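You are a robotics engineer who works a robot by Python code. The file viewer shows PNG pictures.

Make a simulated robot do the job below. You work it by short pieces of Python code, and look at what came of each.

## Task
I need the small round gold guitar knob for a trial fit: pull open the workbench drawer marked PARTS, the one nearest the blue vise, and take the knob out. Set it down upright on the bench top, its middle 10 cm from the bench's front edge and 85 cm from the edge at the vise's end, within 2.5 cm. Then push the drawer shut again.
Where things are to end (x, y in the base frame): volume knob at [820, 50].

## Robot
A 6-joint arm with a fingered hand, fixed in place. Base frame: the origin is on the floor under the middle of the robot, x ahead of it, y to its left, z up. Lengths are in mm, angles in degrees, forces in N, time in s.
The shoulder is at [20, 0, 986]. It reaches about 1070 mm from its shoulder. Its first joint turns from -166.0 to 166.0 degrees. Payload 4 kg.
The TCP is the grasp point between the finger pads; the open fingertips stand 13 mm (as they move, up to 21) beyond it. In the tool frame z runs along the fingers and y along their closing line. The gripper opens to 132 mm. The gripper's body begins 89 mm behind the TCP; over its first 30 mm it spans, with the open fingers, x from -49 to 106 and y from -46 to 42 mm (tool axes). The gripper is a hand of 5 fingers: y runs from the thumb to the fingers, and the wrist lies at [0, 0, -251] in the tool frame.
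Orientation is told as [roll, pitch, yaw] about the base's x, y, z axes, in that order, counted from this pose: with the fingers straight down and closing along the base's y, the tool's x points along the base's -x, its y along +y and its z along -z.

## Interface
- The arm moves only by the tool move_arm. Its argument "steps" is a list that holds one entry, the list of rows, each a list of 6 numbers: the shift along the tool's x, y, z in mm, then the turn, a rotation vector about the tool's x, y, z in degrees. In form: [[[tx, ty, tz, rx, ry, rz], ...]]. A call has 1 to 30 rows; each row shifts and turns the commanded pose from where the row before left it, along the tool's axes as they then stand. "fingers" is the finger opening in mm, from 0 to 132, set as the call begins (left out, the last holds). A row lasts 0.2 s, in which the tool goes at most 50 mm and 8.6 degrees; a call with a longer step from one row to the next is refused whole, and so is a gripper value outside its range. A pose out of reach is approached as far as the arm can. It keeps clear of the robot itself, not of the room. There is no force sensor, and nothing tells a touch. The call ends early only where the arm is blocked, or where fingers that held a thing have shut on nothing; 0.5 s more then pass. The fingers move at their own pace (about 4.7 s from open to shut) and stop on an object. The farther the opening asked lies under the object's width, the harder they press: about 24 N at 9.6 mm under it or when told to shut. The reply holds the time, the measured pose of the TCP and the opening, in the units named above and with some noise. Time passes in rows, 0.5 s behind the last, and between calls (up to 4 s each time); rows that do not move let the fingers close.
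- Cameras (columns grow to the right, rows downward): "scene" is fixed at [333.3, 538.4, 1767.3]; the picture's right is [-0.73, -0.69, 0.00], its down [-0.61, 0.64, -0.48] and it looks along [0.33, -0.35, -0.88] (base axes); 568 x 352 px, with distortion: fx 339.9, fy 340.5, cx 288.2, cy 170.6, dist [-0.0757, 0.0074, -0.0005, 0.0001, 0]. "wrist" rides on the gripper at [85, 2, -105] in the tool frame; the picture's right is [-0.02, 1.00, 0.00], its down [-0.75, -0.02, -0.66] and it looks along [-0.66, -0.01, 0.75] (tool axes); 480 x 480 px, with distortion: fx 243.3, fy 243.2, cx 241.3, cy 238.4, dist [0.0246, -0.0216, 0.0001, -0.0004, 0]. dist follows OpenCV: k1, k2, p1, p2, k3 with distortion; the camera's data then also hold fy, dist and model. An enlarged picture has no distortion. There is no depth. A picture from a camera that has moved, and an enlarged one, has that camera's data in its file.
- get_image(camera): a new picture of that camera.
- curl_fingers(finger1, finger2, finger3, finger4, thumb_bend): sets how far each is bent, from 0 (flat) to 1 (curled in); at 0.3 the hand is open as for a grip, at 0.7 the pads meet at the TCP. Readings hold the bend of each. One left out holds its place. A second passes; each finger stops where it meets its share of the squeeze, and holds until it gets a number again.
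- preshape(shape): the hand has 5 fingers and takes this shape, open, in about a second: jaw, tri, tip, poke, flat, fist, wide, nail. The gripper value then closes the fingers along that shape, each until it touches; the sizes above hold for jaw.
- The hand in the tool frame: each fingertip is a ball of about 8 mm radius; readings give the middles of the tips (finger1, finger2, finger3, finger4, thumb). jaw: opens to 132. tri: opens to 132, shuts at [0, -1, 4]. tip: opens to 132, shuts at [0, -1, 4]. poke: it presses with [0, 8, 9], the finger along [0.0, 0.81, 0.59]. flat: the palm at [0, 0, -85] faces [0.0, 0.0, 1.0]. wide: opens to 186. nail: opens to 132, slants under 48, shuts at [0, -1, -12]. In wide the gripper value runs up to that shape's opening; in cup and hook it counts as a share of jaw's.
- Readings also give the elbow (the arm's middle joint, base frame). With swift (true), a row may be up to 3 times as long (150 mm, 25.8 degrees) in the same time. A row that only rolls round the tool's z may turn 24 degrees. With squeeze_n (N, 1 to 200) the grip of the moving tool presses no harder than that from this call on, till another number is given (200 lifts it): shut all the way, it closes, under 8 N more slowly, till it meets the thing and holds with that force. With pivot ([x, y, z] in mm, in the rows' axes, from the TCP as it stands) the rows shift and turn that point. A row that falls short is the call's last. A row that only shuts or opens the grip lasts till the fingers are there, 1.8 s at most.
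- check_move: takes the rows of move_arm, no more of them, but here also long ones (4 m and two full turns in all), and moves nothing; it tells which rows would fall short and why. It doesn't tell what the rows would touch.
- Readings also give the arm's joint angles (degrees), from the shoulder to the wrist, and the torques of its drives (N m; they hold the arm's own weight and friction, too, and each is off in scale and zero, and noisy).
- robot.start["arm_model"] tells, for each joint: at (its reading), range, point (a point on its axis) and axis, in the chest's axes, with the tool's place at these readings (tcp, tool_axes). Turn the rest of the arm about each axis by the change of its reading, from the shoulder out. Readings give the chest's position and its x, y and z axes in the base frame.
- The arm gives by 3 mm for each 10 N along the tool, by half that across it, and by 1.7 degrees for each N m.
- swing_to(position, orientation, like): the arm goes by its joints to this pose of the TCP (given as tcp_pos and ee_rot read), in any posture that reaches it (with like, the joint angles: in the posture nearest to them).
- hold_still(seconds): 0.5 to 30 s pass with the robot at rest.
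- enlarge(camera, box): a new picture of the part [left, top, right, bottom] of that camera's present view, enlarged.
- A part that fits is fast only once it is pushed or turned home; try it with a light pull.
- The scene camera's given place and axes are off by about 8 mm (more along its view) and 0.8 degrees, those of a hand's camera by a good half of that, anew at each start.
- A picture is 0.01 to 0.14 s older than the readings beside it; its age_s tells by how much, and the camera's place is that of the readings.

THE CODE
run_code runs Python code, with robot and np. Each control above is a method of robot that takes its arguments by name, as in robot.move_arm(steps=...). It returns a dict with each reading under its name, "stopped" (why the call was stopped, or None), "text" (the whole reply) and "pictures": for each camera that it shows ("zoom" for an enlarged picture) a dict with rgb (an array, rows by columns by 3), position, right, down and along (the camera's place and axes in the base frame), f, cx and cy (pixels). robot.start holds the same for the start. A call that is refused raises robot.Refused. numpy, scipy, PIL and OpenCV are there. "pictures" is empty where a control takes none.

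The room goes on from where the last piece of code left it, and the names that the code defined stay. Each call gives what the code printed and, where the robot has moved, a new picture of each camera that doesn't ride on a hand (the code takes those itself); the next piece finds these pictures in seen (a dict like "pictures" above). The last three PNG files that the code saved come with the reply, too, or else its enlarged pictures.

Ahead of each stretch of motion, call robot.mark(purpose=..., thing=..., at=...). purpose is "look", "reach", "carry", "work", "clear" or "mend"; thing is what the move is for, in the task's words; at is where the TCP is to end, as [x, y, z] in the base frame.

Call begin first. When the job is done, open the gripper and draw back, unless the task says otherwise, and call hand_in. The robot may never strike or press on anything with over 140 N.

Request:
begin()

```text
The code runs in /workdir/runs/start0.
t: 0.0
tcp_pos: [573.5, 143.4, 1084.7]
ee_rot: [0.0, -0.1, 0.0]
grip_width: 131.8
shape: jaw
bend: [0.3, 0.3, 0.3, 0.3, 0.3]
fingertips: [[35.1, 73.9, 5.1], [12.1, 73.4, 5.4], [-12.3, 74.2, 5.2], [-35.2, 73.6, 5.3], [-0.9, -76.7, 2.9]]
joint angles: [-14.6, 23.1, 0.0, 81.7, 0.0, 75.2, -75.4]
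joint torques: [0.45, -25.67, 0.17, -9.27, 0.22, 0.09, -0.05]
elbow: [228.3, 53.0, 1388.1]
chest position: [-0.9, -0.1, 985.7]
chest axes: [[1.0, 0.0, 0.0], [0.0, 1.0, 0.0], [0.0, 0.0, 1.0]]
at 0 s; pictures: scene
```

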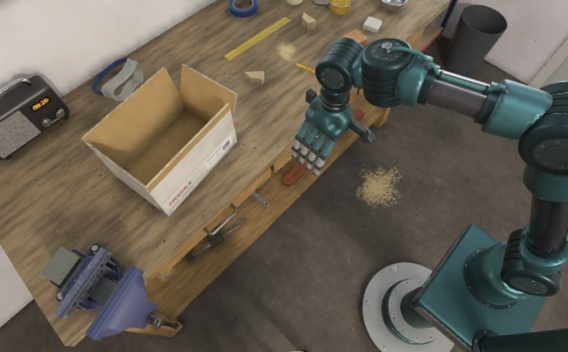

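```python
import json
from PIL import Image
print({k:v for k,v in robot.start.items() if k not in('pictures','text')})
s=robot.start['pictures']['scene']
print({k:v for k,v in s.items() if k!='rgb'})
r=robot.get_image(camera='wrist')
w=r['pictures']['wrist']; print({k:v for k,v in w.items() if k!='rgb'})
Image.fromarray(w['rgb']).resize((960,960),Image.LANCZOS).save('w0.png')
z=robot.enlarge(camera='scene',box=[130,130,330,330])['pictures']['zoom']
print({k:v for k,v in z.items() if k!='rgb'},z['rgb'].shape)
Image.fromarray(z['rgb']).save('z0.png')
Image.fromarray(s['rgb']).resize((1704,1056),Image.LANCZOS).save('s0.png')
w0=w;z0=z;s0=s
```

```text
{'stopped': None, 't': 0.0, 'tcp_pos': [573.5, 143.4, 1084.7], 'ee_rot': [0.0, -0.1, 0.0], 'grip_width': 131.8, 'shape': 'jaw', 'bend': [0.3, 0.3, 0.3, 0.3, 0.3], 'fingertips': [[35.1, 73.9, 5.1], [12.1, 73.4, 5.4], [-12.3, 74.2, 5.2], [-35.2, 73.6, 5.3], [-0.9, -76.7, 2.9]], 'joint angles': [-14.6, 23.1, 0.0, 81.7, 0.0, 75.2, -75.4], 'joint torques': [0.45, -25.67, 0.17, -9.27, 0.22, 0.09, -0.05], 'elbow': [228.3, 53.0, 1388.1], 'chest position': [-0.9, -0.1, 985.7], 'chest axes': [[1.0, 0.0, 0.0], [0.0, 1.0, 0.0], [0.0, 0.0, 1.0]], 'arm_model': {'at': [-14.58, 23.06, 0.0, 81.7, -0.02, 75.23, -75.41], 'range': [[-164.0, 164.0], [-84.0, 118.0], [0.0, 0.0], [2.0, 147.0], [-84.0, 84.0], [-115.0, 115.0], [-172.0, 172.0]], 'point': [[20.0, 0.0, -176.1], [20.0, 0.0, 0.0], [71.7, 13.4, 125.5], [228.3, 54.2, 402.6], [494.0, 123.2, 372.0], [572.6, 143.7, 350.5], [572.6, 143.7, 280.5]], 'axis': [[0.0, 0.0, -1.0], [-0.2517, 0.9678, 0.0], [0.0, 0.0, 0.0], [-0.2517, 0.9678, 0.0], [-0.2466, -0.0641, -0.967], [-0.252, 0.9677, 0.0001], [0.0, 0.0001, -1.0]], 'slides': [False, False, False, False, False, False, False], 'tcp': [572.7, 143.7, 99.2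], 'tool_axes': [[-1.0, 0.0, 0.0], [0.0, 1.0, 0.0001], [0.0, 0.0001, -1.0]]}}
{'position': array([ 333.3,  538.4, 1767.3]), 'right': array([-0.7256, -0.6881,  0.    ]), 'down': array([-0.6053,  0.6383, -0.4756]), 'along': array([ 0.3272, -0.3451, -0.8797]), 'f': 339.9, 'cx': 288.2, 'cy': 170.6, 'fy': 340.5, 'dist': array([-0.0757,  0.0074, -0.0005,  0.0001,  0.    ]), 'model': 'radial', 'age_s': 0.042}
{'position': array([ 487.5,  145. , 1189.9]), 'right': array([0.0195, 0.9998, 0.0012]), 'down': array([ 0.7518, -0.0154,  0.6592]), 'along': array([ 0.659 , -0.0119, -0.752 ]), 'f': 243.3, 'cx': 241.3, 'cy': 238.4, 'fy': 243.2, 'dist': array([ 0.0246, -0.0216,  0.0001, -0.0004,  0.    ]), 'model': 'radial', 'age_s': 0.04}
{'position': array([ 333.3,  538.4, 1767.3]), 'right': array([-0.7256, -0.6881,  0.    ]), 'down': array([-0.6053,  0.6383, -0.4756]), 'along': array([ 0.3272, -0.3451, -0.8797]), 'f': 578.8, 'cx': 387.2, 'cy': 70.1, 'age_s': 0.042} (351, 568, 3)
at 0 s; pictures: w0.png, z0.png, s0.png
```

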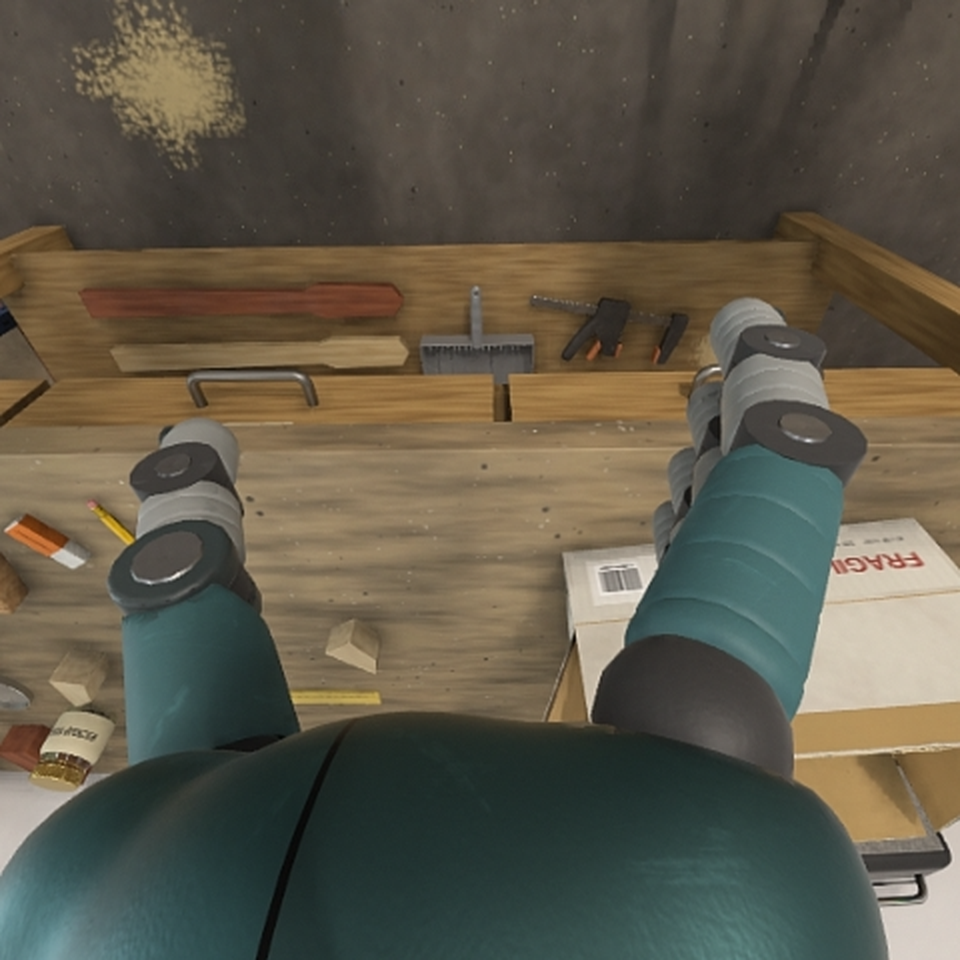

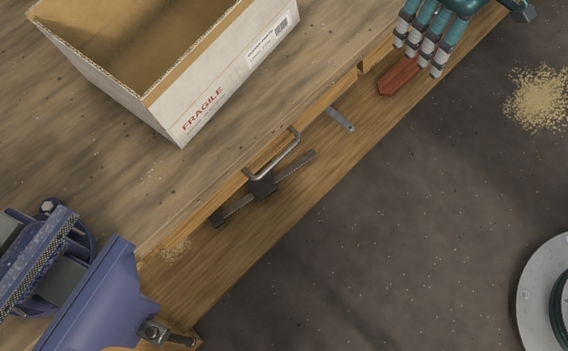

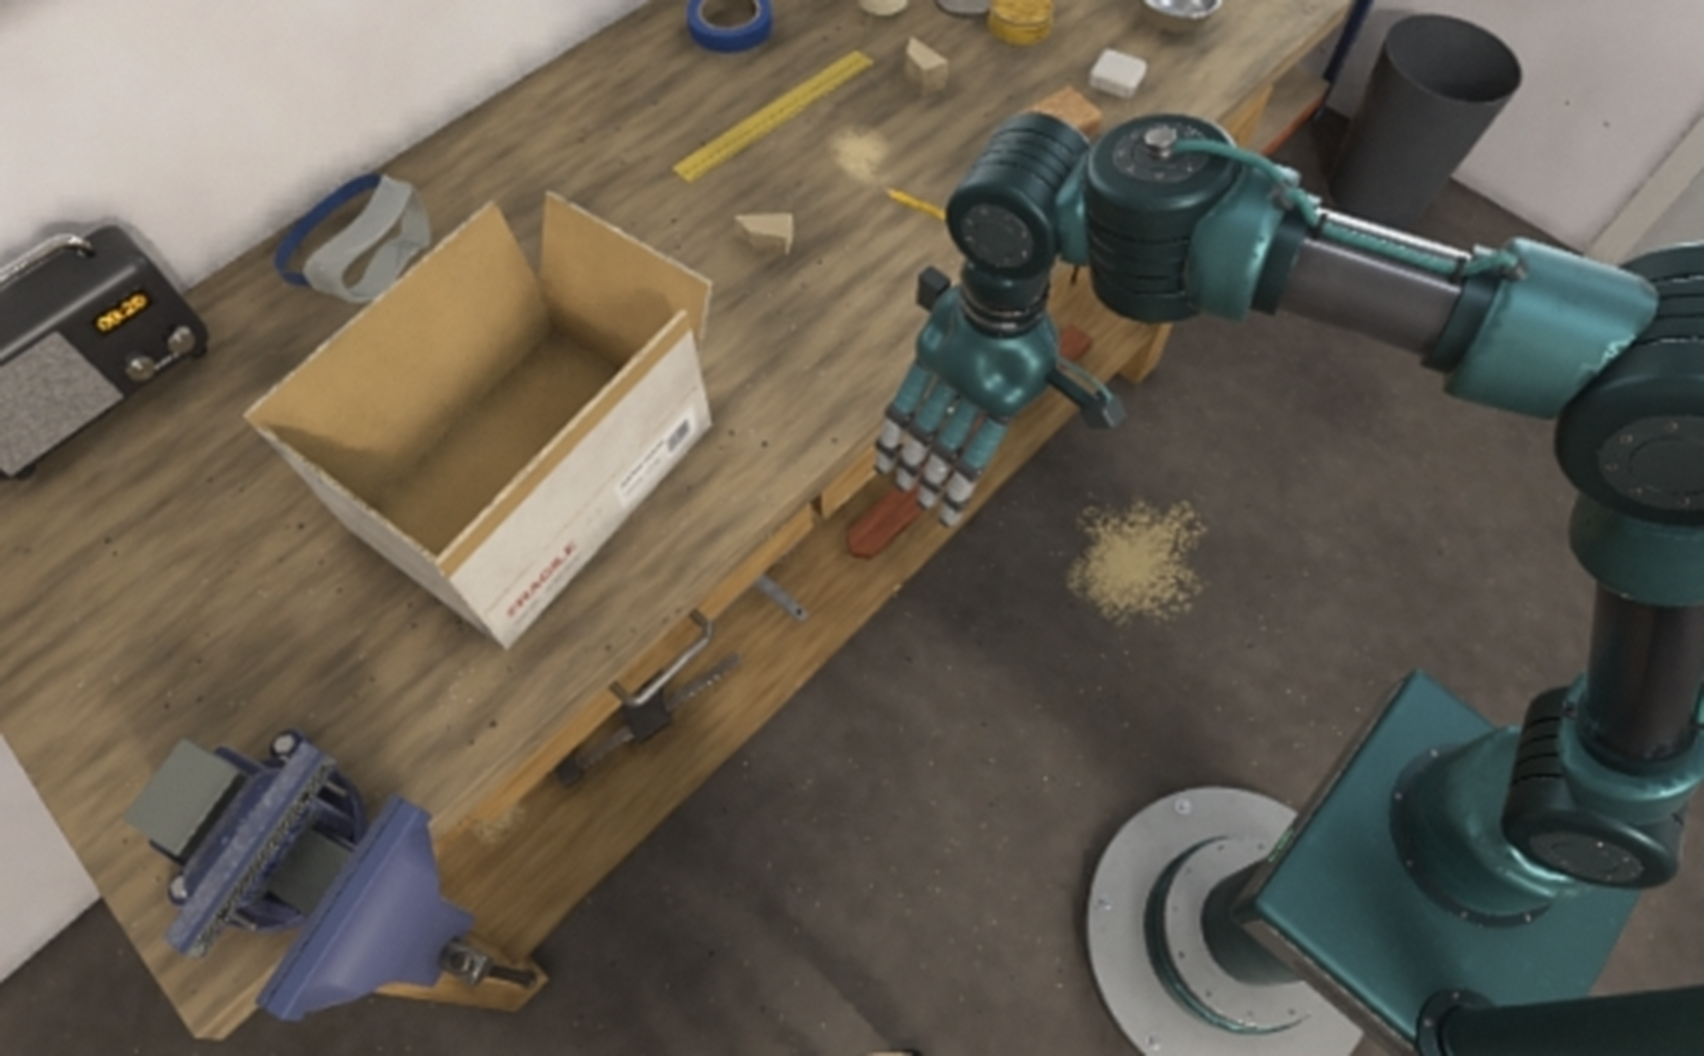

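```python
import cv2
from scipy.spatial.transform import Rotation as Rot
def ray(c,u,v):
    if 'dist' in c and c['dist'] is not None:
        K=np.array([[c['f'],0,c['cx']],[0,c.get('fy',c['f']),c['cy']],[0,0,1.]])
        x,y=cv2.undistortPoints(np.array([[[u,v]]],float),K,np.array(c['dist'],float))[0,0]
    else: x,y=(u-c['cx'])/c['f'],(v-c['cy'])/c['f']
    d=np.array(c['along'])+x*np.array(c['right'])+y*np.array(c['down'])
    return np.array(c['position'],float),d/np.linalg.norm(d)
def onpl(c,u,v,ax,val):
    o,d=ray(c,u,v); return o+d*(val-o[ax])/d[ax]
def tri(*obs):
    A=np.zeros((3,3));b=np.zeros(3);R=[]
    for c,u,v in obs:
        o,d=ray(c,u,v);M=np.eye(3)-np.outer(d,d);A+=M;b+=M@o;R.append((o,M))
    p=np.linalg.solve(A,b);return p.round(1),[round(float(np.linalg.norm(M@(p-o))),1) for o,M in R]
def proj(c,p):
    q=np.array(p,float)-c['position'];z=q@c['along'];x=q@c['right']/z;y=q@c['down']/z
    if 'dist' in c:
        k=c['dist'];r2=x*x+y*y;f=1+k[0]*r2+k[1]*r2*r2
        x,y=x*f+2*k[2]*x*y+k[3]*(r2+2*x*x),y*f+k[2]*(r2+2*y*y)+2*k[3]*x*y
    return np.array([c['cx']+c['f']*x,c['cy']+c.get('fy',c['f'])*y])
def zoom(cam,box,name,k=2):
    z=robot.enlarge(camera=cam,box=box)['pictures']['zoom']
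    im=Image.fromarray(z['rgb']);im.resize((im.width*k,im.height*k),Image.LANCZOS).save(name);return z
z1=zoom('scene',[175,195,270,254],'z1.png')
z2=zoom('wrist',[230,150,390,310],'z2.png')
z3=zoom('wrist',[60,150,180,270],'z3.png')
```

```text
at 0 s; pictures: z1.png, z2.png, z3.png
```

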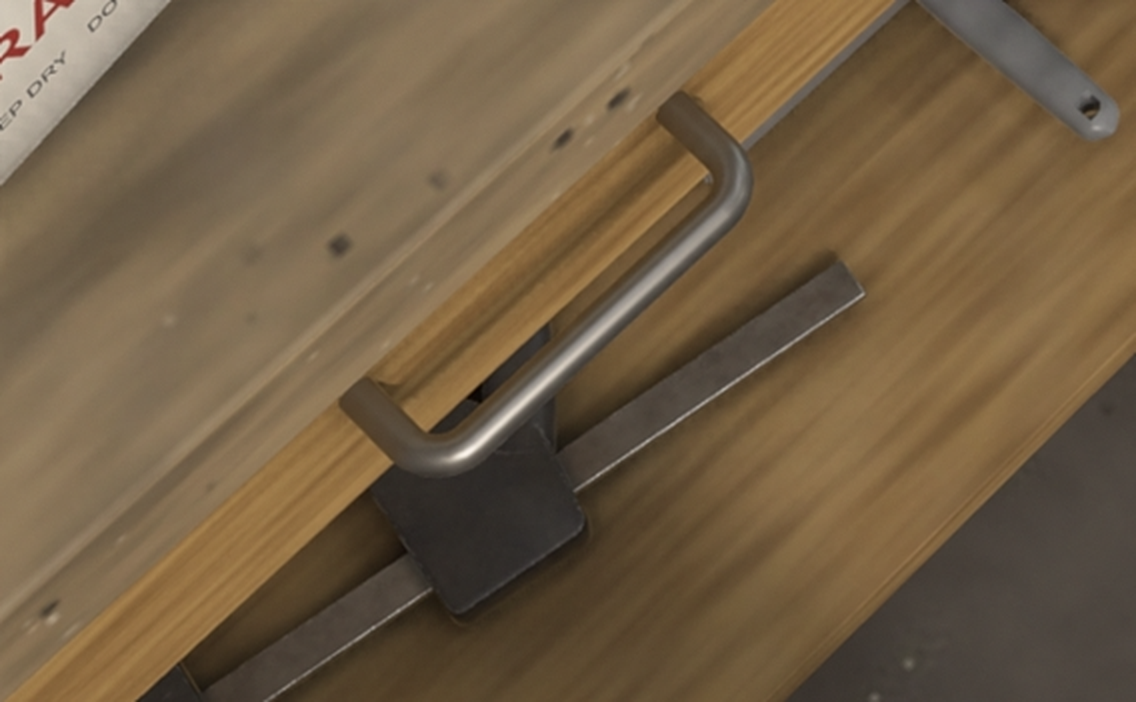

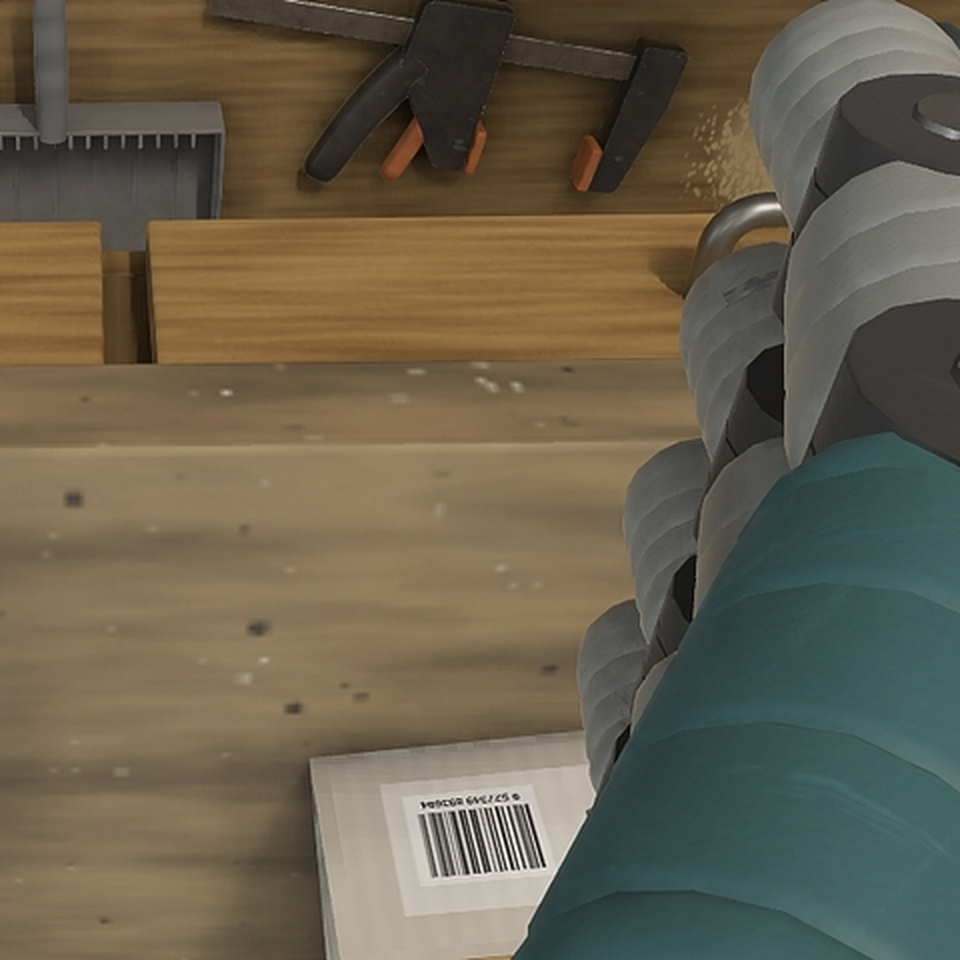

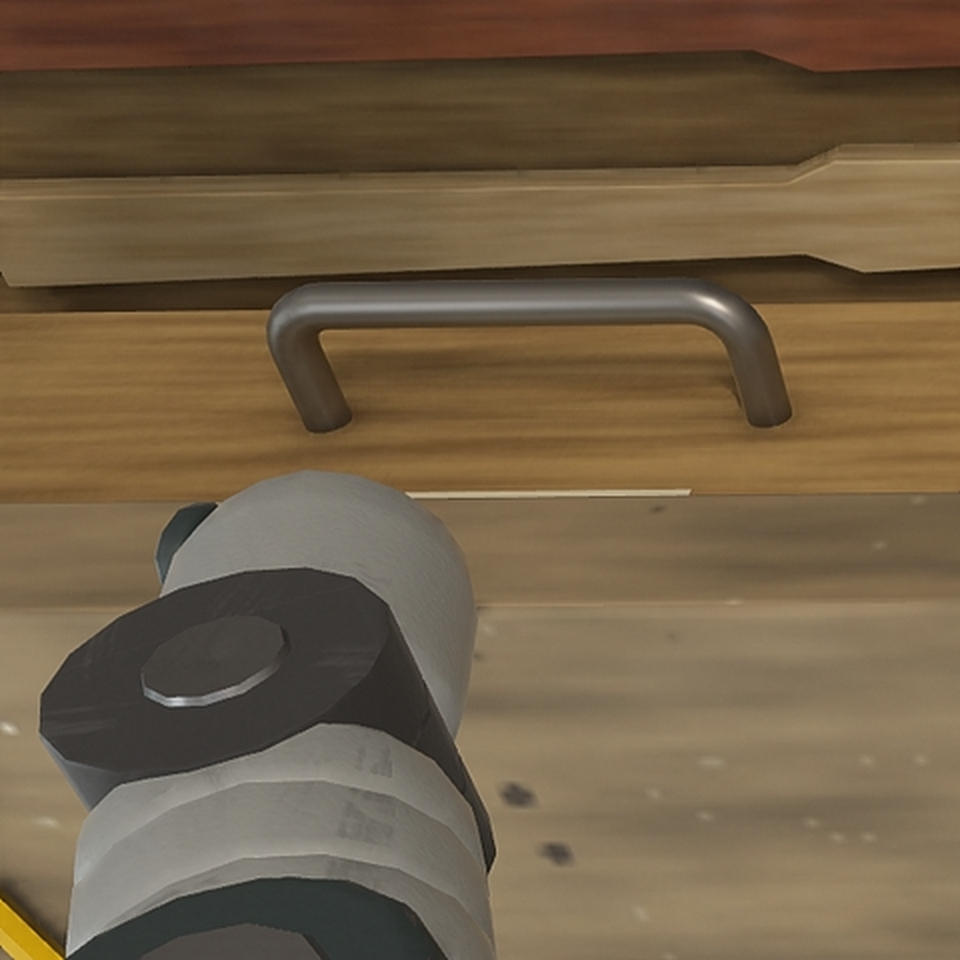

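```python
z4=zoom('scene',[215,125,310,184],'z4.png')
z5=zoom('scene',[40,270,172,352],'z5.png')
print('box corner',tri((z2,309/2,758/2),(s0,711/3,424/3)))
print('handle corner',tri((z2,730/2,220/2),(z1,735/2,180/2)))
print('drawer bottom corner',tri((z2,149/2,221/2),(s0,812/3,527/3)))
print('dustpan hole',tri((w0,476/2,291/2),(z1,1090/2,107/2)))
print('pencil end',tri((w0,92/2,504/2),(s0,950/3,216/3)))
print('edge top',onpl(z2,300/2,445/2,0,720),onpl(z3,700/2,603/2,0,720),'bottom',onpl(z2,300/2,362/2,0,720))
print('corner',onpl(s0,197/3,1036/3,0,720),onpl(s0,197/3,1036/3,1,900))
```

```text
box corner (array([857. , 219.7, 876.8]), [5.2, 5.2])
handle corner (array([732.1, 359.9, 757.6]), [2.0, 2.0])
drawer bottom corner (array([768.8, 171.6, 686.3]), [2.0, 2.0])
dustpan hole (array([876.6, 124.3, 152.1]), [3.6, 3.6])
pencil end (array([ 899.9, -281.1,  780. ]), [40.3, 40.3])
edge top [720.         200.17832947 892.93901957] [720.          -4.46152009 890.59859932] bottom [720.         204.61590462 855.86178396]
corner [720.         907.72626723 888.8176143 ] [711.91027608 900.         907.19537476]
at 0 s; pictures: z4.png, z5.png
```

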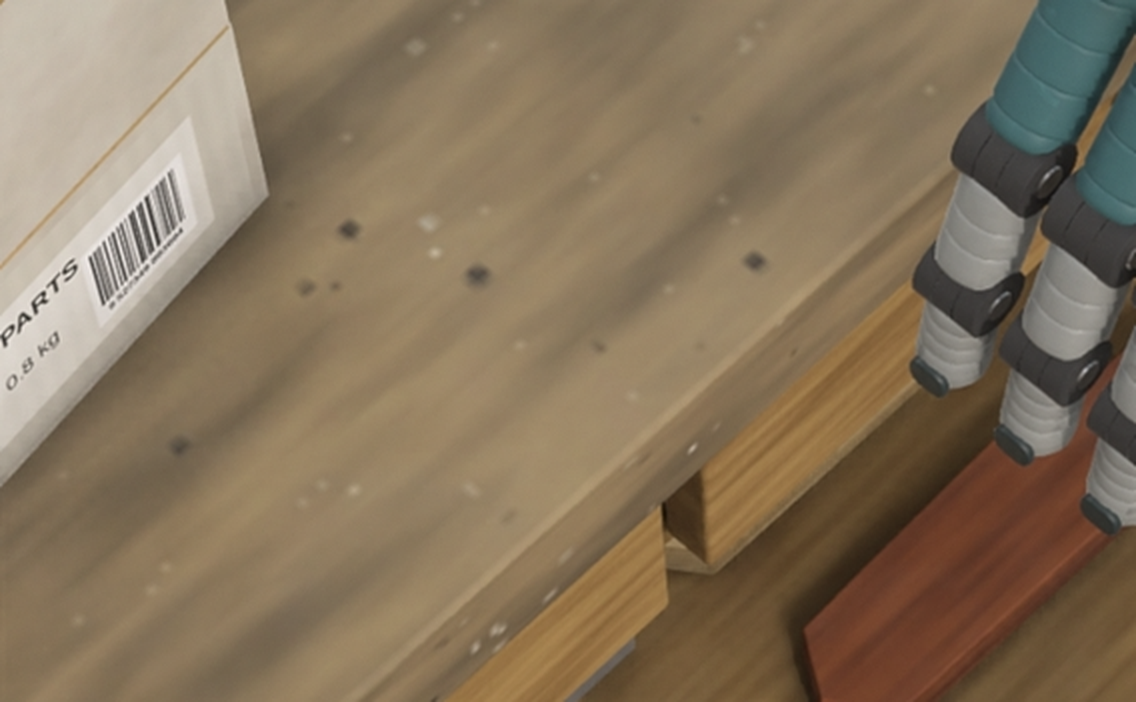

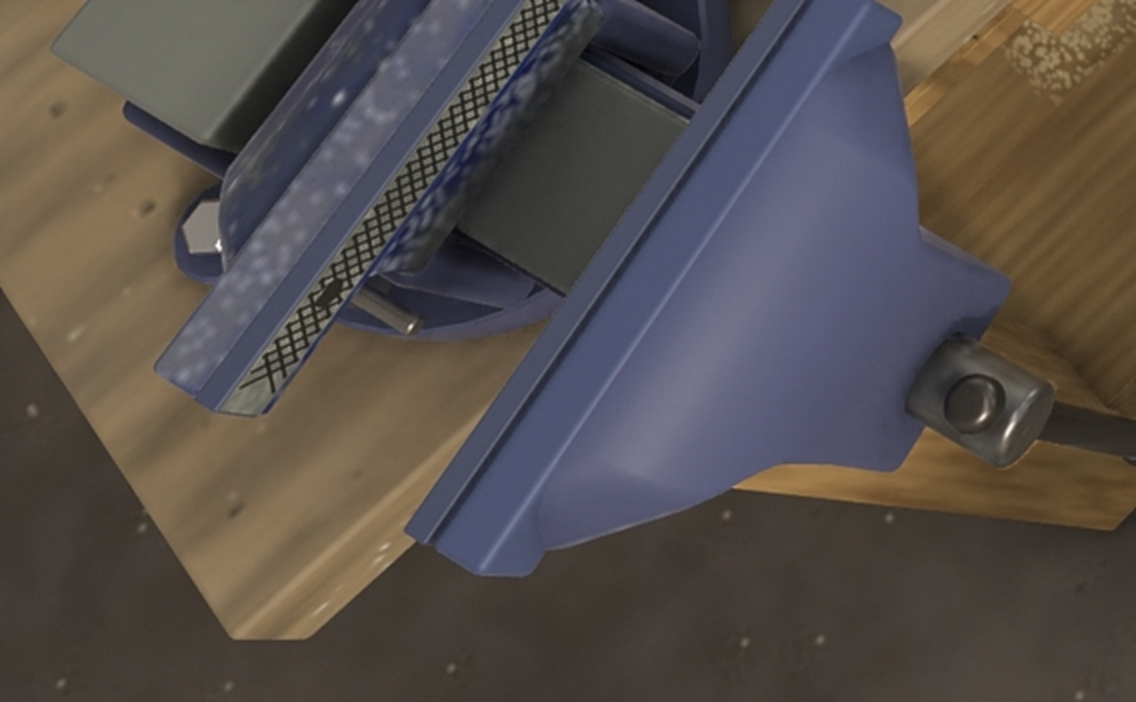

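```python
from scipy.optimize import least_squares
def adj(c,p):
    c=dict(c);R=Rot.from_rotvec(np.radians(p[3:])).as_matrix()
    c['position']=np.array(c['position'])+p[:3]
    for k in('right','down','along'):c[k]=R@np.array(c[k])
    return c
def h(u,v,k=2): return ((u+.5)/k-.5,(v+.5)/k-.5)
top=[((73,498),(755,261)),((259,628),(477,274)),((293,708),(349,229)),((361,696),(306,288)),((549,669),(179,445)),((264,660),(435,252)),((244,679),(429,222)),((501,568),(354,490)),((244,528),(600,347))]
oth=[((226,393),(693,448)),((149,221),(667,605)),((100,223),(712,570))]
def tri2(*obs):
    A=np.zeros((3,3));b=np.zeros(3);R=[]
    for c,u,v in obs:
        o,d=ray(c,u,v);M=np.eye(3)-np.outer(d,d);A+=M;b+=M@o;R.append((o,M))
    p=np.linalg.solve(A,b);return p,np.concatenate([M@(p-o) for o,M in R])
def res(x):
    ps,pw,H=x[:6],x[6:12],x[12];r=[]
    r+=list(ps[:3]/6)+list(ps[3:]/.5)+list(pw[:3]/3)+list(pw[3:]/.3)
    for a,b in top:
        p,e=tri2((adj(z2,pw),*h(*a)),(adj(z4,ps),*h(*b)));r+=list(e/.4)+[(p[2]-H)/1]
    for i,(a,b) in enumerate(oth):
        p,e=tri2((adj(z2,pw),*h(*a)),(adj(z4,ps),*h(*b)));r+=list(e/.6)
        if i==0:r.append((p[0]-720)/2)
    p,e=tri2((adj(w0,pw),*h(476,291)),(adj(z1,ps),*h(1090,107)));r+=list(e/2)
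    p=onpl(adj(z5,ps),*h(231,637),2,H);r+=[(p[0]-720)/2,(p[1]-900)/3]
    r.append((onpl(adj(z2,pw),*h(300,445),2,H)[0]-720)/2);r.append((onpl(adj(z3,pw),*h(700,603),2,H)[0]-720)/2)
    return np.array(r)
sol=least_squares(res,np.r_[np.zeros(12),890.],diff_step=None,x_scale=1.0,jac='3-point');print(sol.x.round(2),sol.cost)
ps,pw,H=sol.x[:6],sol.x[6:12],sol.x[12]
for a,b in oth: print(tri((adj(z2,pw),*h(*a)),(adj(z4,ps),*h(*b))))
print('handle corner',tri((adj(z2,pw),*h(730,220)),(adj(z1,ps),*h(735,180))))
for X in (755,760,765,770):
    print(X,'other handle feet',onpl(adj(z3,pw),*h(328,420),0,X).round(1),onpl(adj(z3,pw),*h(770,415),0,X).round(1),'our feet',onpl(adj(z1,ps),*h(675,108),0,X).round(1),onpl(adj(z1,ps),*h(358,395),0,X).round(1))
for Z in (760,770,780):
    print(Z,'other bar',onpl(adj(z3,pw),*h(520,302),2,Z).round(1),'our bar',onpl(adj(z1,ps),*h(603,330),2,Z).round(1))
```

```text
[ 1.990e+00 -1.440e+00  5.400e+00 -4.400e-01  2.300e-01 -2.800e-01
 -3.300e-01  1.220e+00 -1.350e+00 -8.000e-02 -8.000e-02  2.400e-01
  8.915e+02] 7.959999953480285
(array([720.5, 184.9, 867.6]), [0.1, 0.1])
(array([751.6, 170.7, 719.7]), [0.0, 0.0])
(array([750.4, 153.4, 721.3]), [0.8, 0.8])
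handle corner (array([722.5, 351.8, 775.4]), [0.1, 0.1])
755 other handle feet [ 755.  -141.5  768.8] [755.  -29.  769.1] our feet [755.  346.4 762.3] [755.  459.  762.1]
760 other handle feet [ 760.  -146.9  761. ] [760.  -32.3 761.3] our feet [760.  344.1 750.3] [760.  458.1 750. ]
765 other handle feet [ 765.  -152.3  753.1] [765.  -35.6 753.5] our feet [765.  341.8 738.2] [765.  457.2 738. ]
770 other handle feet [ 770.  -157.7  745.3] [770.  -38.9 745.6] our feet [770.  339.5 726.2] [770.  456.2 725.9]
760 other bar [727.2 -86.6 760. ] our bar [722.3 402.3 760. ]
770 other bar [721.6 -81.2 770. ] our bar [718.5 403.6 770. ]
780 other bar [716.  -75.7 780. ] our bar [714.7 404.9 780. ]
at 0 s; pictures: none, as the robot has not moved
```

```python
AM=robot.start['arm_model'];CH=np.array([0,0,985.7])
def fk(q,full=False):
    R=np.eye(3);t=np.zeros(3);pts=[]
    for i in range(7):
        a=np.array(AM['axis'][i]);p=np.array(AM['point'][i]);pts.append(R@p+t+CH)
        if np.linalg.norm(a)<.5:continue
        Ri=Rot.from_rotvec(a/np.linalg.norm(a)*np.radians(q[i]-AM['at'][i])).as_matrix()
        t=t+R@(p-Ri@p);R=R@Ri
    P=R@np.array(AM['tcp'])+t+CH;RR=R@np.array(AM['tool_axes']).T
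    return (P,RR,pts) if full else (P,RR)
idx=[0,1,3,4,5,6]
def ik(P,R,q0):
    def f(x):
        q=np.zeros(7);q[idx]=x;p,r=fk(q);return np.r_[p-P,300*Rot.from_matrix(r@R.T).as_rotvec()]
    rg=np.array(AM['range'])[idx]
    s=least_squares(f,np.clip(np.array(q0)[idx],rg[:,0]+.01,rg[:,1]-.01),bounds=(rg[:,0],rg[:,1]));q=np.zeros(7);q[idx]=s.x;return q,np.linalg.norm(s.fun)
R0=np.diag([-1.,1,-1])
def rpy2R(e):return Rot.from_euler('xyz',e,degrees=True).as_matrix()@R0
def R2rpy(R):return Rot.from_matrix(R@R0.T).as_euler('xyz',degrees=True)
def Rh(pitch,up,yaw=0):
    p=np.radians(pitch);z=np.array([np.cos(p),0,-np.sin(p)]);y=up*np.array([np.sin(p),0,np.cos(p)]);return Rot.from_euler('z',yaw,degrees=True).as_matrix()@np.c_[np.cross(y,z),y,z]
from scipy.spatial.transform import Slerp
np.set_printoptions(suppress=True,precision=1,linewidth=160)
qs=robot.start['joint angles'];Ps,Rs=fk(qs)
for up in (1,-1):
  for pitch in (0,10,20):
    R=Rh(pitch,up);q=qs;sl=Slerp([0,1],Rot.from_matrix([Rs,R]));mx=0
    for t in np.linspace(0,1,10):
        q,e=ik(Ps+(np.array([640,404,775])-Ps)*t,sl(t).as_matrix(),q);mx=max(mx,e)
    print(up,pitch,round(mx,1))
    for X in (727,600,500,420):
        q,e=ik(np.array([X,404,775.]),R,q);print('   ',X,q,round(e,1),fk(q,1)[2][4])
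```

```text
1 0 0.0
    727 [-49.1  78.5   0.   79.4  71.9 -37.3  61.7] 0.0 [408.9 449.  799.2]
    600 [-60.   75.4   0.   98.4  84.  -29.2  81.6] 12.7 [280.3 450.3 794.1]
    500 [-70.7  71.9   0.  110.5  84.  -18.   90.3] 36.0 [176.4 447.3 814.2]
    420 [-81.3  71.4   0.  118.3  84.   -7.8  98.7] 39.4 [ 86.4 432.6 816.3]
1 10 0.0
    727 [-48.2  71.6   0.   84.8  60.1 -32.1  53.7] 0.0 [414.1 440.2 857.1]
    600 [-59.5  69.5   0.  103.3  74.5 -28.4  76.1] 0.0 [281.4 442.9 840.9]
    500 [-70.3  69.5   0.  114.8  80.9 -20.1  90.9] 0.0 [174.8 433.  831.9]
    420 [-80.4  69.6   0.  121.7  81.9 -11.2  99.7] 0.0 [ 90.9 420.3 830.3]
1 20 0.0
    727 [-46.5  65.8   0.   87.   48.6 -24.8  45.3] 0.0 [427.7 429.2 910.4]
    600 [-57.6  62.5   0.  105.7  61.1 -25.1  65.8] 0.0 [297.4 436.6 900.7]
    500 [-68.4  61.9   0.  117.2  68.3 -19.9  81.3] 0.0 [191.1 432.4 892.1]
    420 [-78.4  61.9   0.  124.1  70.8 -12.9  91.7] 0.0 [106.7 422.9 888.5]
-1 0 0.0
    727 [ -49.1   78.5    0.    79.4   71.9  -37.4 -118.3] 0.0 [409.  448.8 799.2]
    600 [-60.   75.4   0.   98.4  84.  -29.2 -98.4] 12.8 [280.3 450.1 794.1]
    500 [-70.7  71.9   0.  110.5  84.  -18.  -89.7] 36.1 [176.4 447.2 814.2]
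    420 [-81.3  71.4   0.  118.3  84.   -7.8 -81.3] 39.5 [ 86.4 432.5 816.3]
-1 10 0.0
    727 [ -48.2   71.6    0.    84.8   60.1  -32.2 -126.3] 0.0 [414.1 440.  857.1]
    600 [ -59.5   69.5    0.   103.3   74.5  -28.4 -103.8] 0.0 [281.4 442.7 840.9]
    500 [-70.3  69.5   0.  114.8  80.9 -20.1 -89. ] 0.0 [174.8 432.9 831.9]
    420 [-80.4  69.6   0.  121.7  81.9 -11.2 -80.3] 0.0 [ 90.9 420.1 830.2]
-1 20 0.0
    727 [ -46.5   65.8    0.    87.    48.6  -24.8 -134.7] 0.0 [427.7 429.  910.4]
    600 [ -57.6   62.5    0.   105.8   61.1  -25.1 -114.2] 0.0 [297.4 436.4 900.7]
    500 [-68.4  61.9   0.  117.2  68.3 -19.9 -98.6] 0.0 [191.1 432.2 892. ]
    420 [-78.4  61.9   0.  124.1  70.8 -12.9 -88.2] 0.0 [106.7 422.8 888.4]
at 0 s; pictures: none, as the robot has not moved
```

```python
cmdP=np.array([572.9,143.6,1084.9]);cmdR=R0.copy();last=robot.start
def rows_from(poses,P=None,R=None):
    P=cmdP.copy() if P is None else P;R=cmdR.copy() if R is None else R;rows=[]
    for p,r in poses:
        rows.append([float(v) for v in np.r_[R.T@(p-P),np.degrees(Rot.from_matrix(R.T@r).as_rotvec())]]);P,R=p,r
    return rows
def bez(pts,t):
    pts=[np.array(p,float) for p in pts]
    while len(pts)>1:pts=[a*(1-t)+b*t for a,b in zip(pts,pts[1:])]
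    return pts[0]
def plan(ctrl,R1=None,v=40,w=7.5,rr=(0,1),P0=None,Ra=None,ease=True):
    P0=cmdP if P0 is None else P0;Ra=cmdR if Ra is None else Ra;R1=Ra if R1 is None else R1
    ts=np.linspace(0,1,401);pp=np.array([bez([P0]+list(ctrl),t) for t in ts])
    L=np.r_[0,np.cumsum(np.linalg.norm(np.diff(pp,axis=0),axis=1))]
    fr=L/L[-1] if L[-1]>1e-6 else ts
    u=np.clip((fr-rr[0])/(rr[1]-rr[0]),0,1)
    ang=np.degrees(Rot.from_matrix(Ra.T@R1).magnitude())
    c=np.r_[0,np.cumsum(np.maximum(np.diff(L)/v,np.diff(u)*ang/w))]+ts*1e-9
    n=int(np.ceil(c[-1]+(1 if ease else 0)));wt=np.ones(n)
    if ease and n>2:wt[0]=wt[-1]=.5
    cs=np.cumsum(wt)/wt.sum()*c[-1];sl=Slerp([0,1],Rot.from_matrix([Ra,R1]))
    out=[]
    for s in cs:
        t=np.interp(s,c,ts);out.append((bez([P0]+list(ctrl),t),sl(float(np.clip(np.interp(t,ts,u),0,1))).as_matrix()))
    return out
def show(r):
    for k in('stopped','t','tcp_pos','ee_rot','grip_width','bend','fingertips','joint angles','joint torques'):print(k,r.get(k))
def go(poses,**kw):
    global cmdP,cmdR,last
    r=robot.move_arm(steps=[rows_from(poses)],**kw);last=r
    cmdP,cmdR=poses[-1][0].copy(),poses[-1][1].copy()
    show(r);print('cmd',cmdP,'err',np.array(r['tcp_pos'])-cmdP,np.degrees(Rot.from_matrix(rpy2R(r['ee_rot'])@cmdR.T).as_rotvec()))
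    if r['stopped']:print(r['text'])
    return r
def wrist(name):
    w=robot.get_image(camera='wrist')['pictures']['wrist'];Image.fromarray(w['rgb']).resize((960,960),Image.LANCZOS).save(name);return w
RH=Rh(15,-1)
pl=plan([[560,330,900],[630,404,798]],RH)
ck=robot.check_move(steps=[rows_from(pl)]);print(len(pl),ck['text'])
robot.mark(purpose='reach',thing='handle of the PARTS drawer',at=[630,404,798])
r=go(pl,fingers=42)
w1=wrist('w1.png')
```

```text
16 every row is in reach
fingertips at the last pose, as now bent (base frame): [[615.0, 369.0, 725.0], [615.0, 392.0, 725.0], [615.0, 416.0, 725.0], [615.0, 439.0, 725.0], [652.0, 404.0, 871.0]]
stopped None
t 3.7
tcp_pos [628.8, 405.0, 797.6]
ee_rot [-74.9, 0.3, 90.2]
grip_width 43.7
bend [0.57, 0.57, 0.57, 0.57, 0.57]
fingertips [[35.5, 28.9, 4.8], [11.8, 29.3, 5.3], [-11.1, 29.2, 4.9], [-35.0, 29.0, 5.5], [0.2, -32.1, 3.2]]
joint angles [-55.8, 63.3, 0.0, 102.4, 64.1, -27.5, -115.8]
joint torques [0.05, -34.35, 0.36, -3.64, 2.45, -0.56, -0.03]
cmd [630. 404. 798.] err [-1.2  1.  -0.4] [-0.3  0.1  0.2]
at 4 s; pictures: scene, w1.png
```

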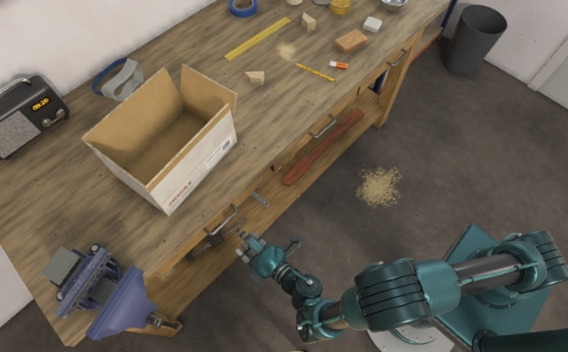

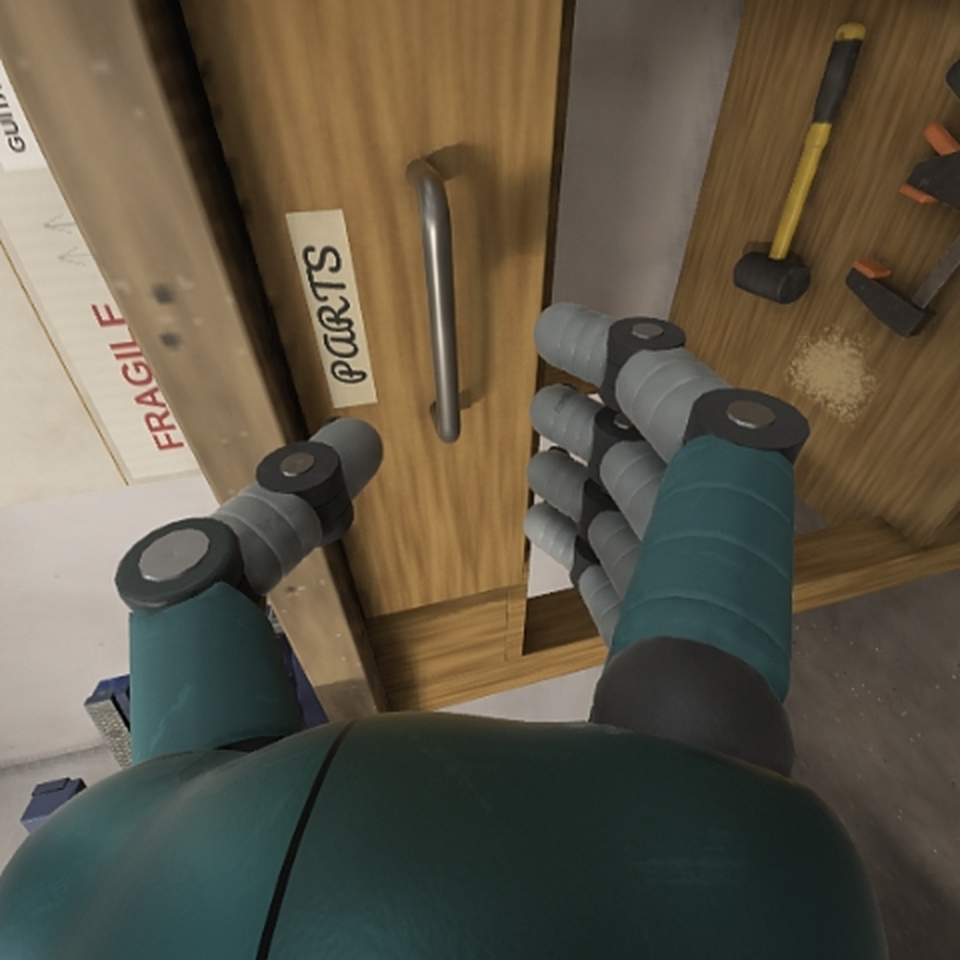

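```python
pwt=np.r_[R0.T@pw[:3],R0.T@pw[3:]]
def adjw(c,R):return adj(c,np.r_[R@pwt[:3],R@pwt[3:]])
z6=zoom('wrist',[130,60,300,230],'z6.png')
for nm,c in(('raw',w1),('adj',adjw(w1,RH))):
    print(nm,'foot -y',tri((c,*h(419,173)),(adj(z1,ps),*h(675,105))),'foot +y',tri((c,*h(440,407)),(adj(z1,ps),*h(356,392))))
    print('specks',tri((c,*h(164,294)),(adj(z1,ps),*h(619,99))),tri((c,*h(171,340)),(adj(z1,ps),*h(563,139))))
    print('bar at x718',onpl(c,*h(441,300),0,718),onpl(c,*h(436,220),0,718),onpl(c,*h(448,425),0,718))
z7=zoom('scene',[190,190,330,290],'z7.png')
```

```text
raw foot -y (array([742.9, 352.6, 792.1]), [1.2, 1.2]) foot +y (array([744.3, 460.6, 791.1]), [0.6, 0.6])
specks (array([714.8, 378.3, 886.2]), [0.9, 0.9]) (array([715. , 394.8, 890.5]), [0.6, 0.6])
bar at x718 [718.  393.2 791.2] [718.  364.4 790.8] [718.  453.7 792.2]
adj foot -y (array([743.4, 352.5, 790.8]), [1.3, 1.3]) foot +y (array([745. , 460.6, 789.4]), [0.5, 0.5])
specks (array([715.3, 378.3, 884.7]), [1.2, 1.2]) (array([715.5, 394.8, 888.9]), [0.8, 0.8])
bar at x718 [718.  392.9 789.8] [718.  364.2 789.6] [718.  453.2 790.6]
at 4 s; pictures: z6.png, z7.png
```

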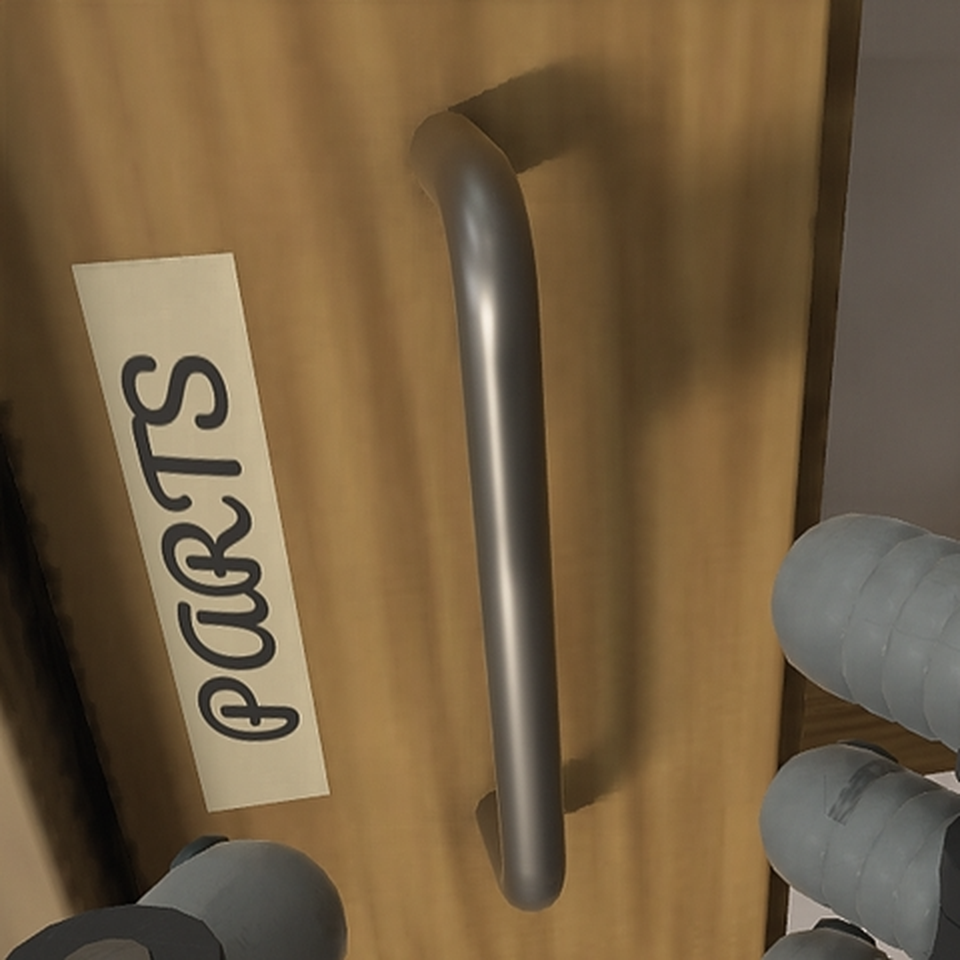

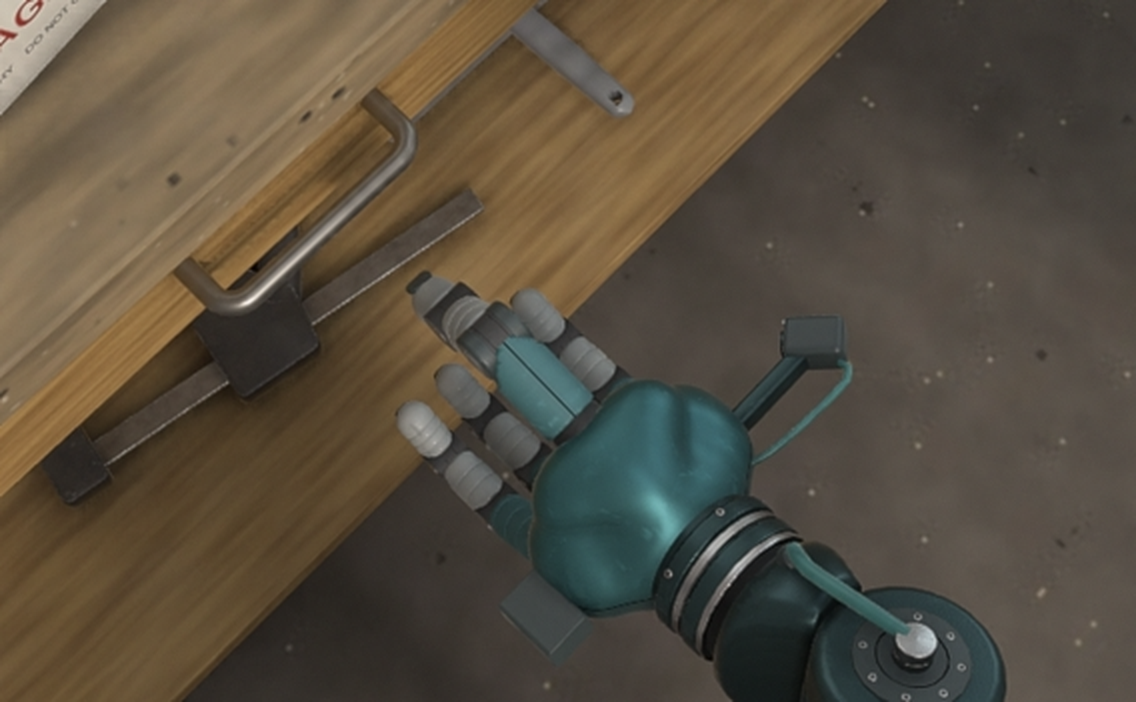

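```python
tipsH=[np.array([629.5,404.5,797.8])+RH@np.array(t) for t in last['fingertips']]
def aw(c,R,p):return adj(c,np.r_[R@p[:3],R@p[3:]])
def res2(x,pr=False):
    ps,pt,H=x[:6],x[6:12],x[12];r=list(res(np.r_[ps,R0@pt[:3],R0@pt[3:],H]))
    c=aw(w1,RH,pt);s=adj(z1,ps);c6=aw(z6,RH,pt)
    for a,b in(((164,294),(619,99)),((171,340),(563,139))):
        p,e=tri2((c,*h(*a)),(s,*h(*b)));r+=list(e/.5)+[(p[0]-720)/1.5]
        if pr:print('speck',p,e)
    for i,uv in((0,(531,308)),(2,(455,384)),(3,(416,420))):
        o,d=ray(adj(z7,ps),*h(*uv));e=np.cross(tipsH[i]-o,d);r+=list(e/1.5)
        if pr:print('tip',e)
    for i,uv in((0,(565,334)),(1,(556,411)),(2,(549,472)),(3,(544,523)),(4,(356,446))):
        o,d=ray(c,*h(*uv));e=np.cross(tipsH[i]-o,d);r+=list(e/1.5)
        if pr:print('wtip',e)
    if pr:
        print('feet',tri((c6,*h(450,155)),(s,*h(675,105))),tri((c6,*h(502,815)),(s,*h(356,392))))
        for Z in (780,785,790):
            p=onpl(s,*h(603,330),2,Z);print(p,proj(c6,p)*2)
        print('drawer corner',tri((aw(z2,R0,pt),*h(149,221)),(adj(z4,ps),*h(667,605))))
    return np.array(r)
sol=least_squares(res2,np.r_[np.zeros(12),890.],jac='3-point');np.set_printoptions(precision=2);print(sol.x,sol.cost);np.set_printoptions(precision=1)
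_=res2(sol.x,True);ps,pwt,H=sol.x[:6],sol.x[6:12],sol.x[12]
c=adjw(w1,RH)
print('bench lower edge',onpl(c,*h(240,300),0,720),'top',onpl(c,*h(118,300),0,720),'drawer bottom',onpl(c,*h(548,200),0,748),'drawer top',onpl(c,*h(345,545),0,748))
```

```text
[  3.52   3.33   6.62  -0.48   0.28  -0.28   1.66   7.67  -2.74   0.17  -0.16  -0.13 895.97] 19.956013329324062
speck [717.8 380.8 882.5] [ 0.  -0.1  0.  -0.   0.1 -0. ]
speck [717.9 397.7 887. ] [ 0. -0.  0. -0.  0. -0.]
tip [ 1.4 -1.3  0.6]
tip [ 1.3 -0.8  0.5]
tip [-0.1 -0.9  0. ]
wtip [ 0.7 -0.7  0.7]
wtip [ 0.8 -1.1 -0.1]
wtip [ 0.8 -1.1 -0.7]
wtip [ 0.5 -0.8 -0.9]
wtip [-1.5  2.1 -0.7]
feet (array([747.5, 354.4, 784.2]), [0.6, 0.6]) (array([747.2, 465.1, 785. ]), [0.6, 0.6])
[715.7 408.8 780. ] [544.8 604.1]
[713.8 409.5 785. ] [515.2 617.9]
[711.9 410.2 790. ] [485.  631.9]
drawer corner (array([750.9, 175.9, 724.3]), [0.0, 0.0])
bench lower edge [720.  386.5 859.3] top [720.  382.1 898.3] drawer bottom [748.  367.5 728.4] drawer top [748.  558.3 853.4]
at 4 s; pictures: none, as the robot has not moved
```

```python
G=np.array([719,409,783.5])
robot.mark(purpose='reach',thing='handle of the PARTS drawer',at=G.tolist())
r=go(plan([[680,409,793],G],v=28))
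w2=wrist('w2.png')
z8=zoom('scene',[175,195,270,254],'z8.png')
```

```text
stopped None
t 5.2
tcp_pos [718.1, 410.7, 783.1]
ee_rot [-74.9, 0.2, 90.1]
grip_width 43.7
bend [0.57, 0.57, 0.57, 0.57, 0.57]
fingertips [[35.5, 28.9, 4.8], [11.8, 29.3, 5.3], [-11.1, 29.2, 4.9], [-35.0, 29.0, 5.5], [0.2, -32.1, 3.2]]
joint angles [-48.5, 67.4, 0.0, 87.3, 54.8, -27.8, -130.3]
joint torques [0.39, -37.39, 0.59, -5.24, 2.1, -0.86, 0.03]
cmd [719.  409.  783.5] err [-0.9  1.7 -0.4] [-0.2  0.1  0.1]
at 5 s; pictures: scene, w2.png, z8.png
```

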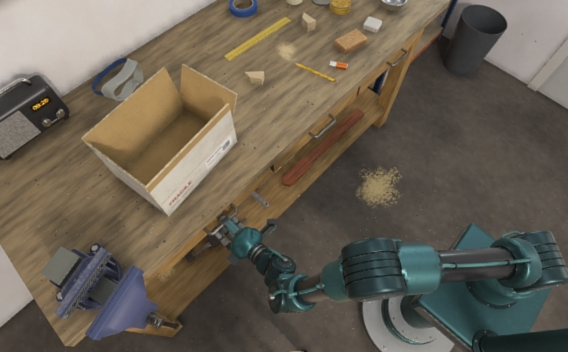

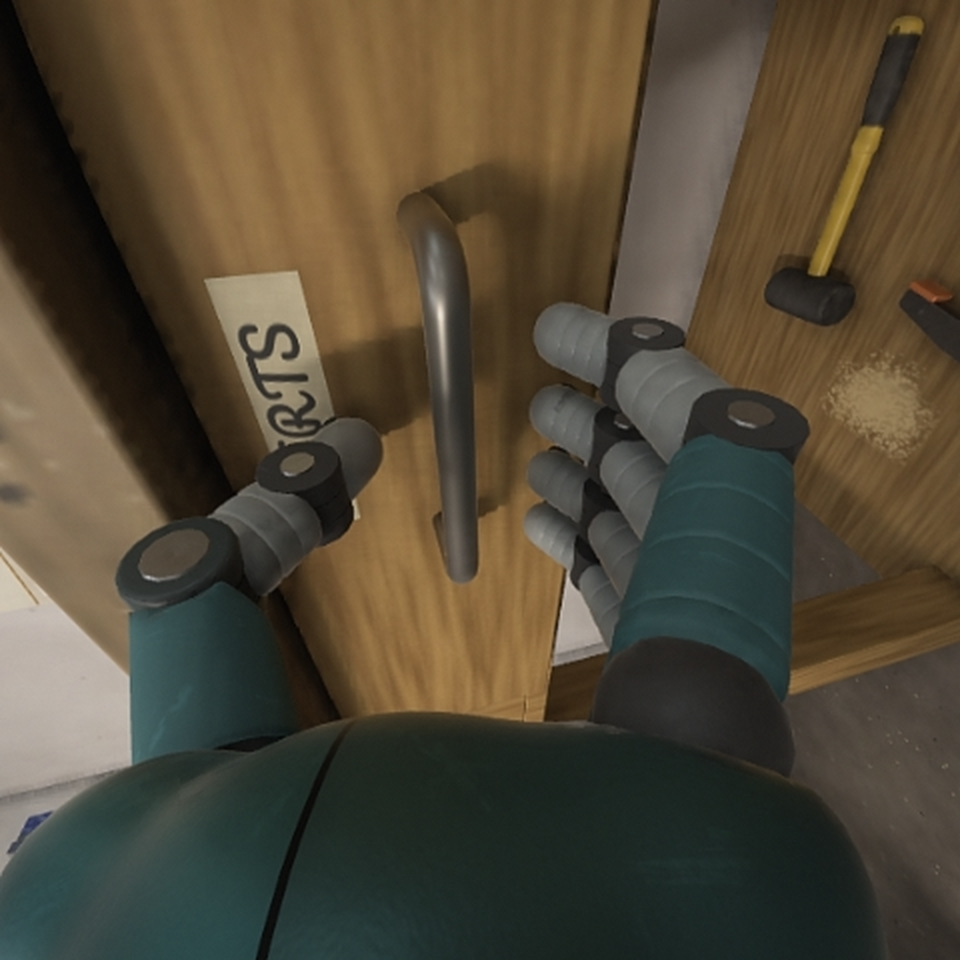

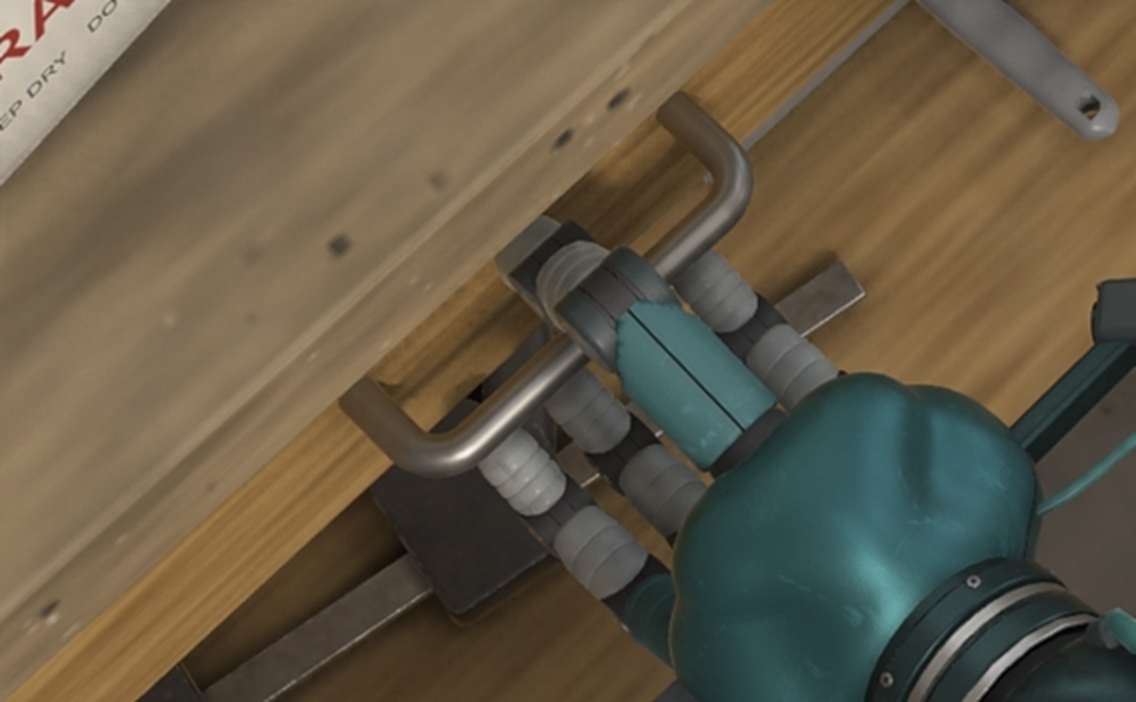

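```python
print('label corners',tri((adjw(w1,RH),*h(286,212)),(adjw(w2,RH),*h(205,278))),tri((adjw(w1,RH),*h(343,209)),(adjw(w2,RH),*h(298,271))))
r=go([(cmdP,cmdR)],fingers=0)
w3=wrist('w3.png')
```

```text
label corners (array([746.9, 364.3, 837.8]), [0.0, 0.0]) (array([746.5, 364.7, 816.1]), [0.1, 0.1])
stopped None
t 8.1
tcp_pos [718.9, 410.4, 784.2]
ee_rot [-74.8, 0.1, 90.1]
grip_width 1.2
bend [0.73, 0.72, 0.72, 0.73, 0.71]
fingertips [[34.7, 1.3, 1.6], [12.0, 3.8, 3.7], [-11.5, 2.7, 2.7], [-34.9, 0.7, 2.8], [-0.5, -4.4, -1.7]]
joint angles [-48.3, 67.4, 0.0, 87.1, 54.6, -27.9, -130.5]
joint torques [-1.57, -36.0, 0.48, -5.37, 1.86, -0.58, -0.11]
cmd [719.  409.  783.5] err [-0.1  1.4  0.7] [-0.1  0.2  0.1]
at 8 s; pictures: scene, w3.png
```

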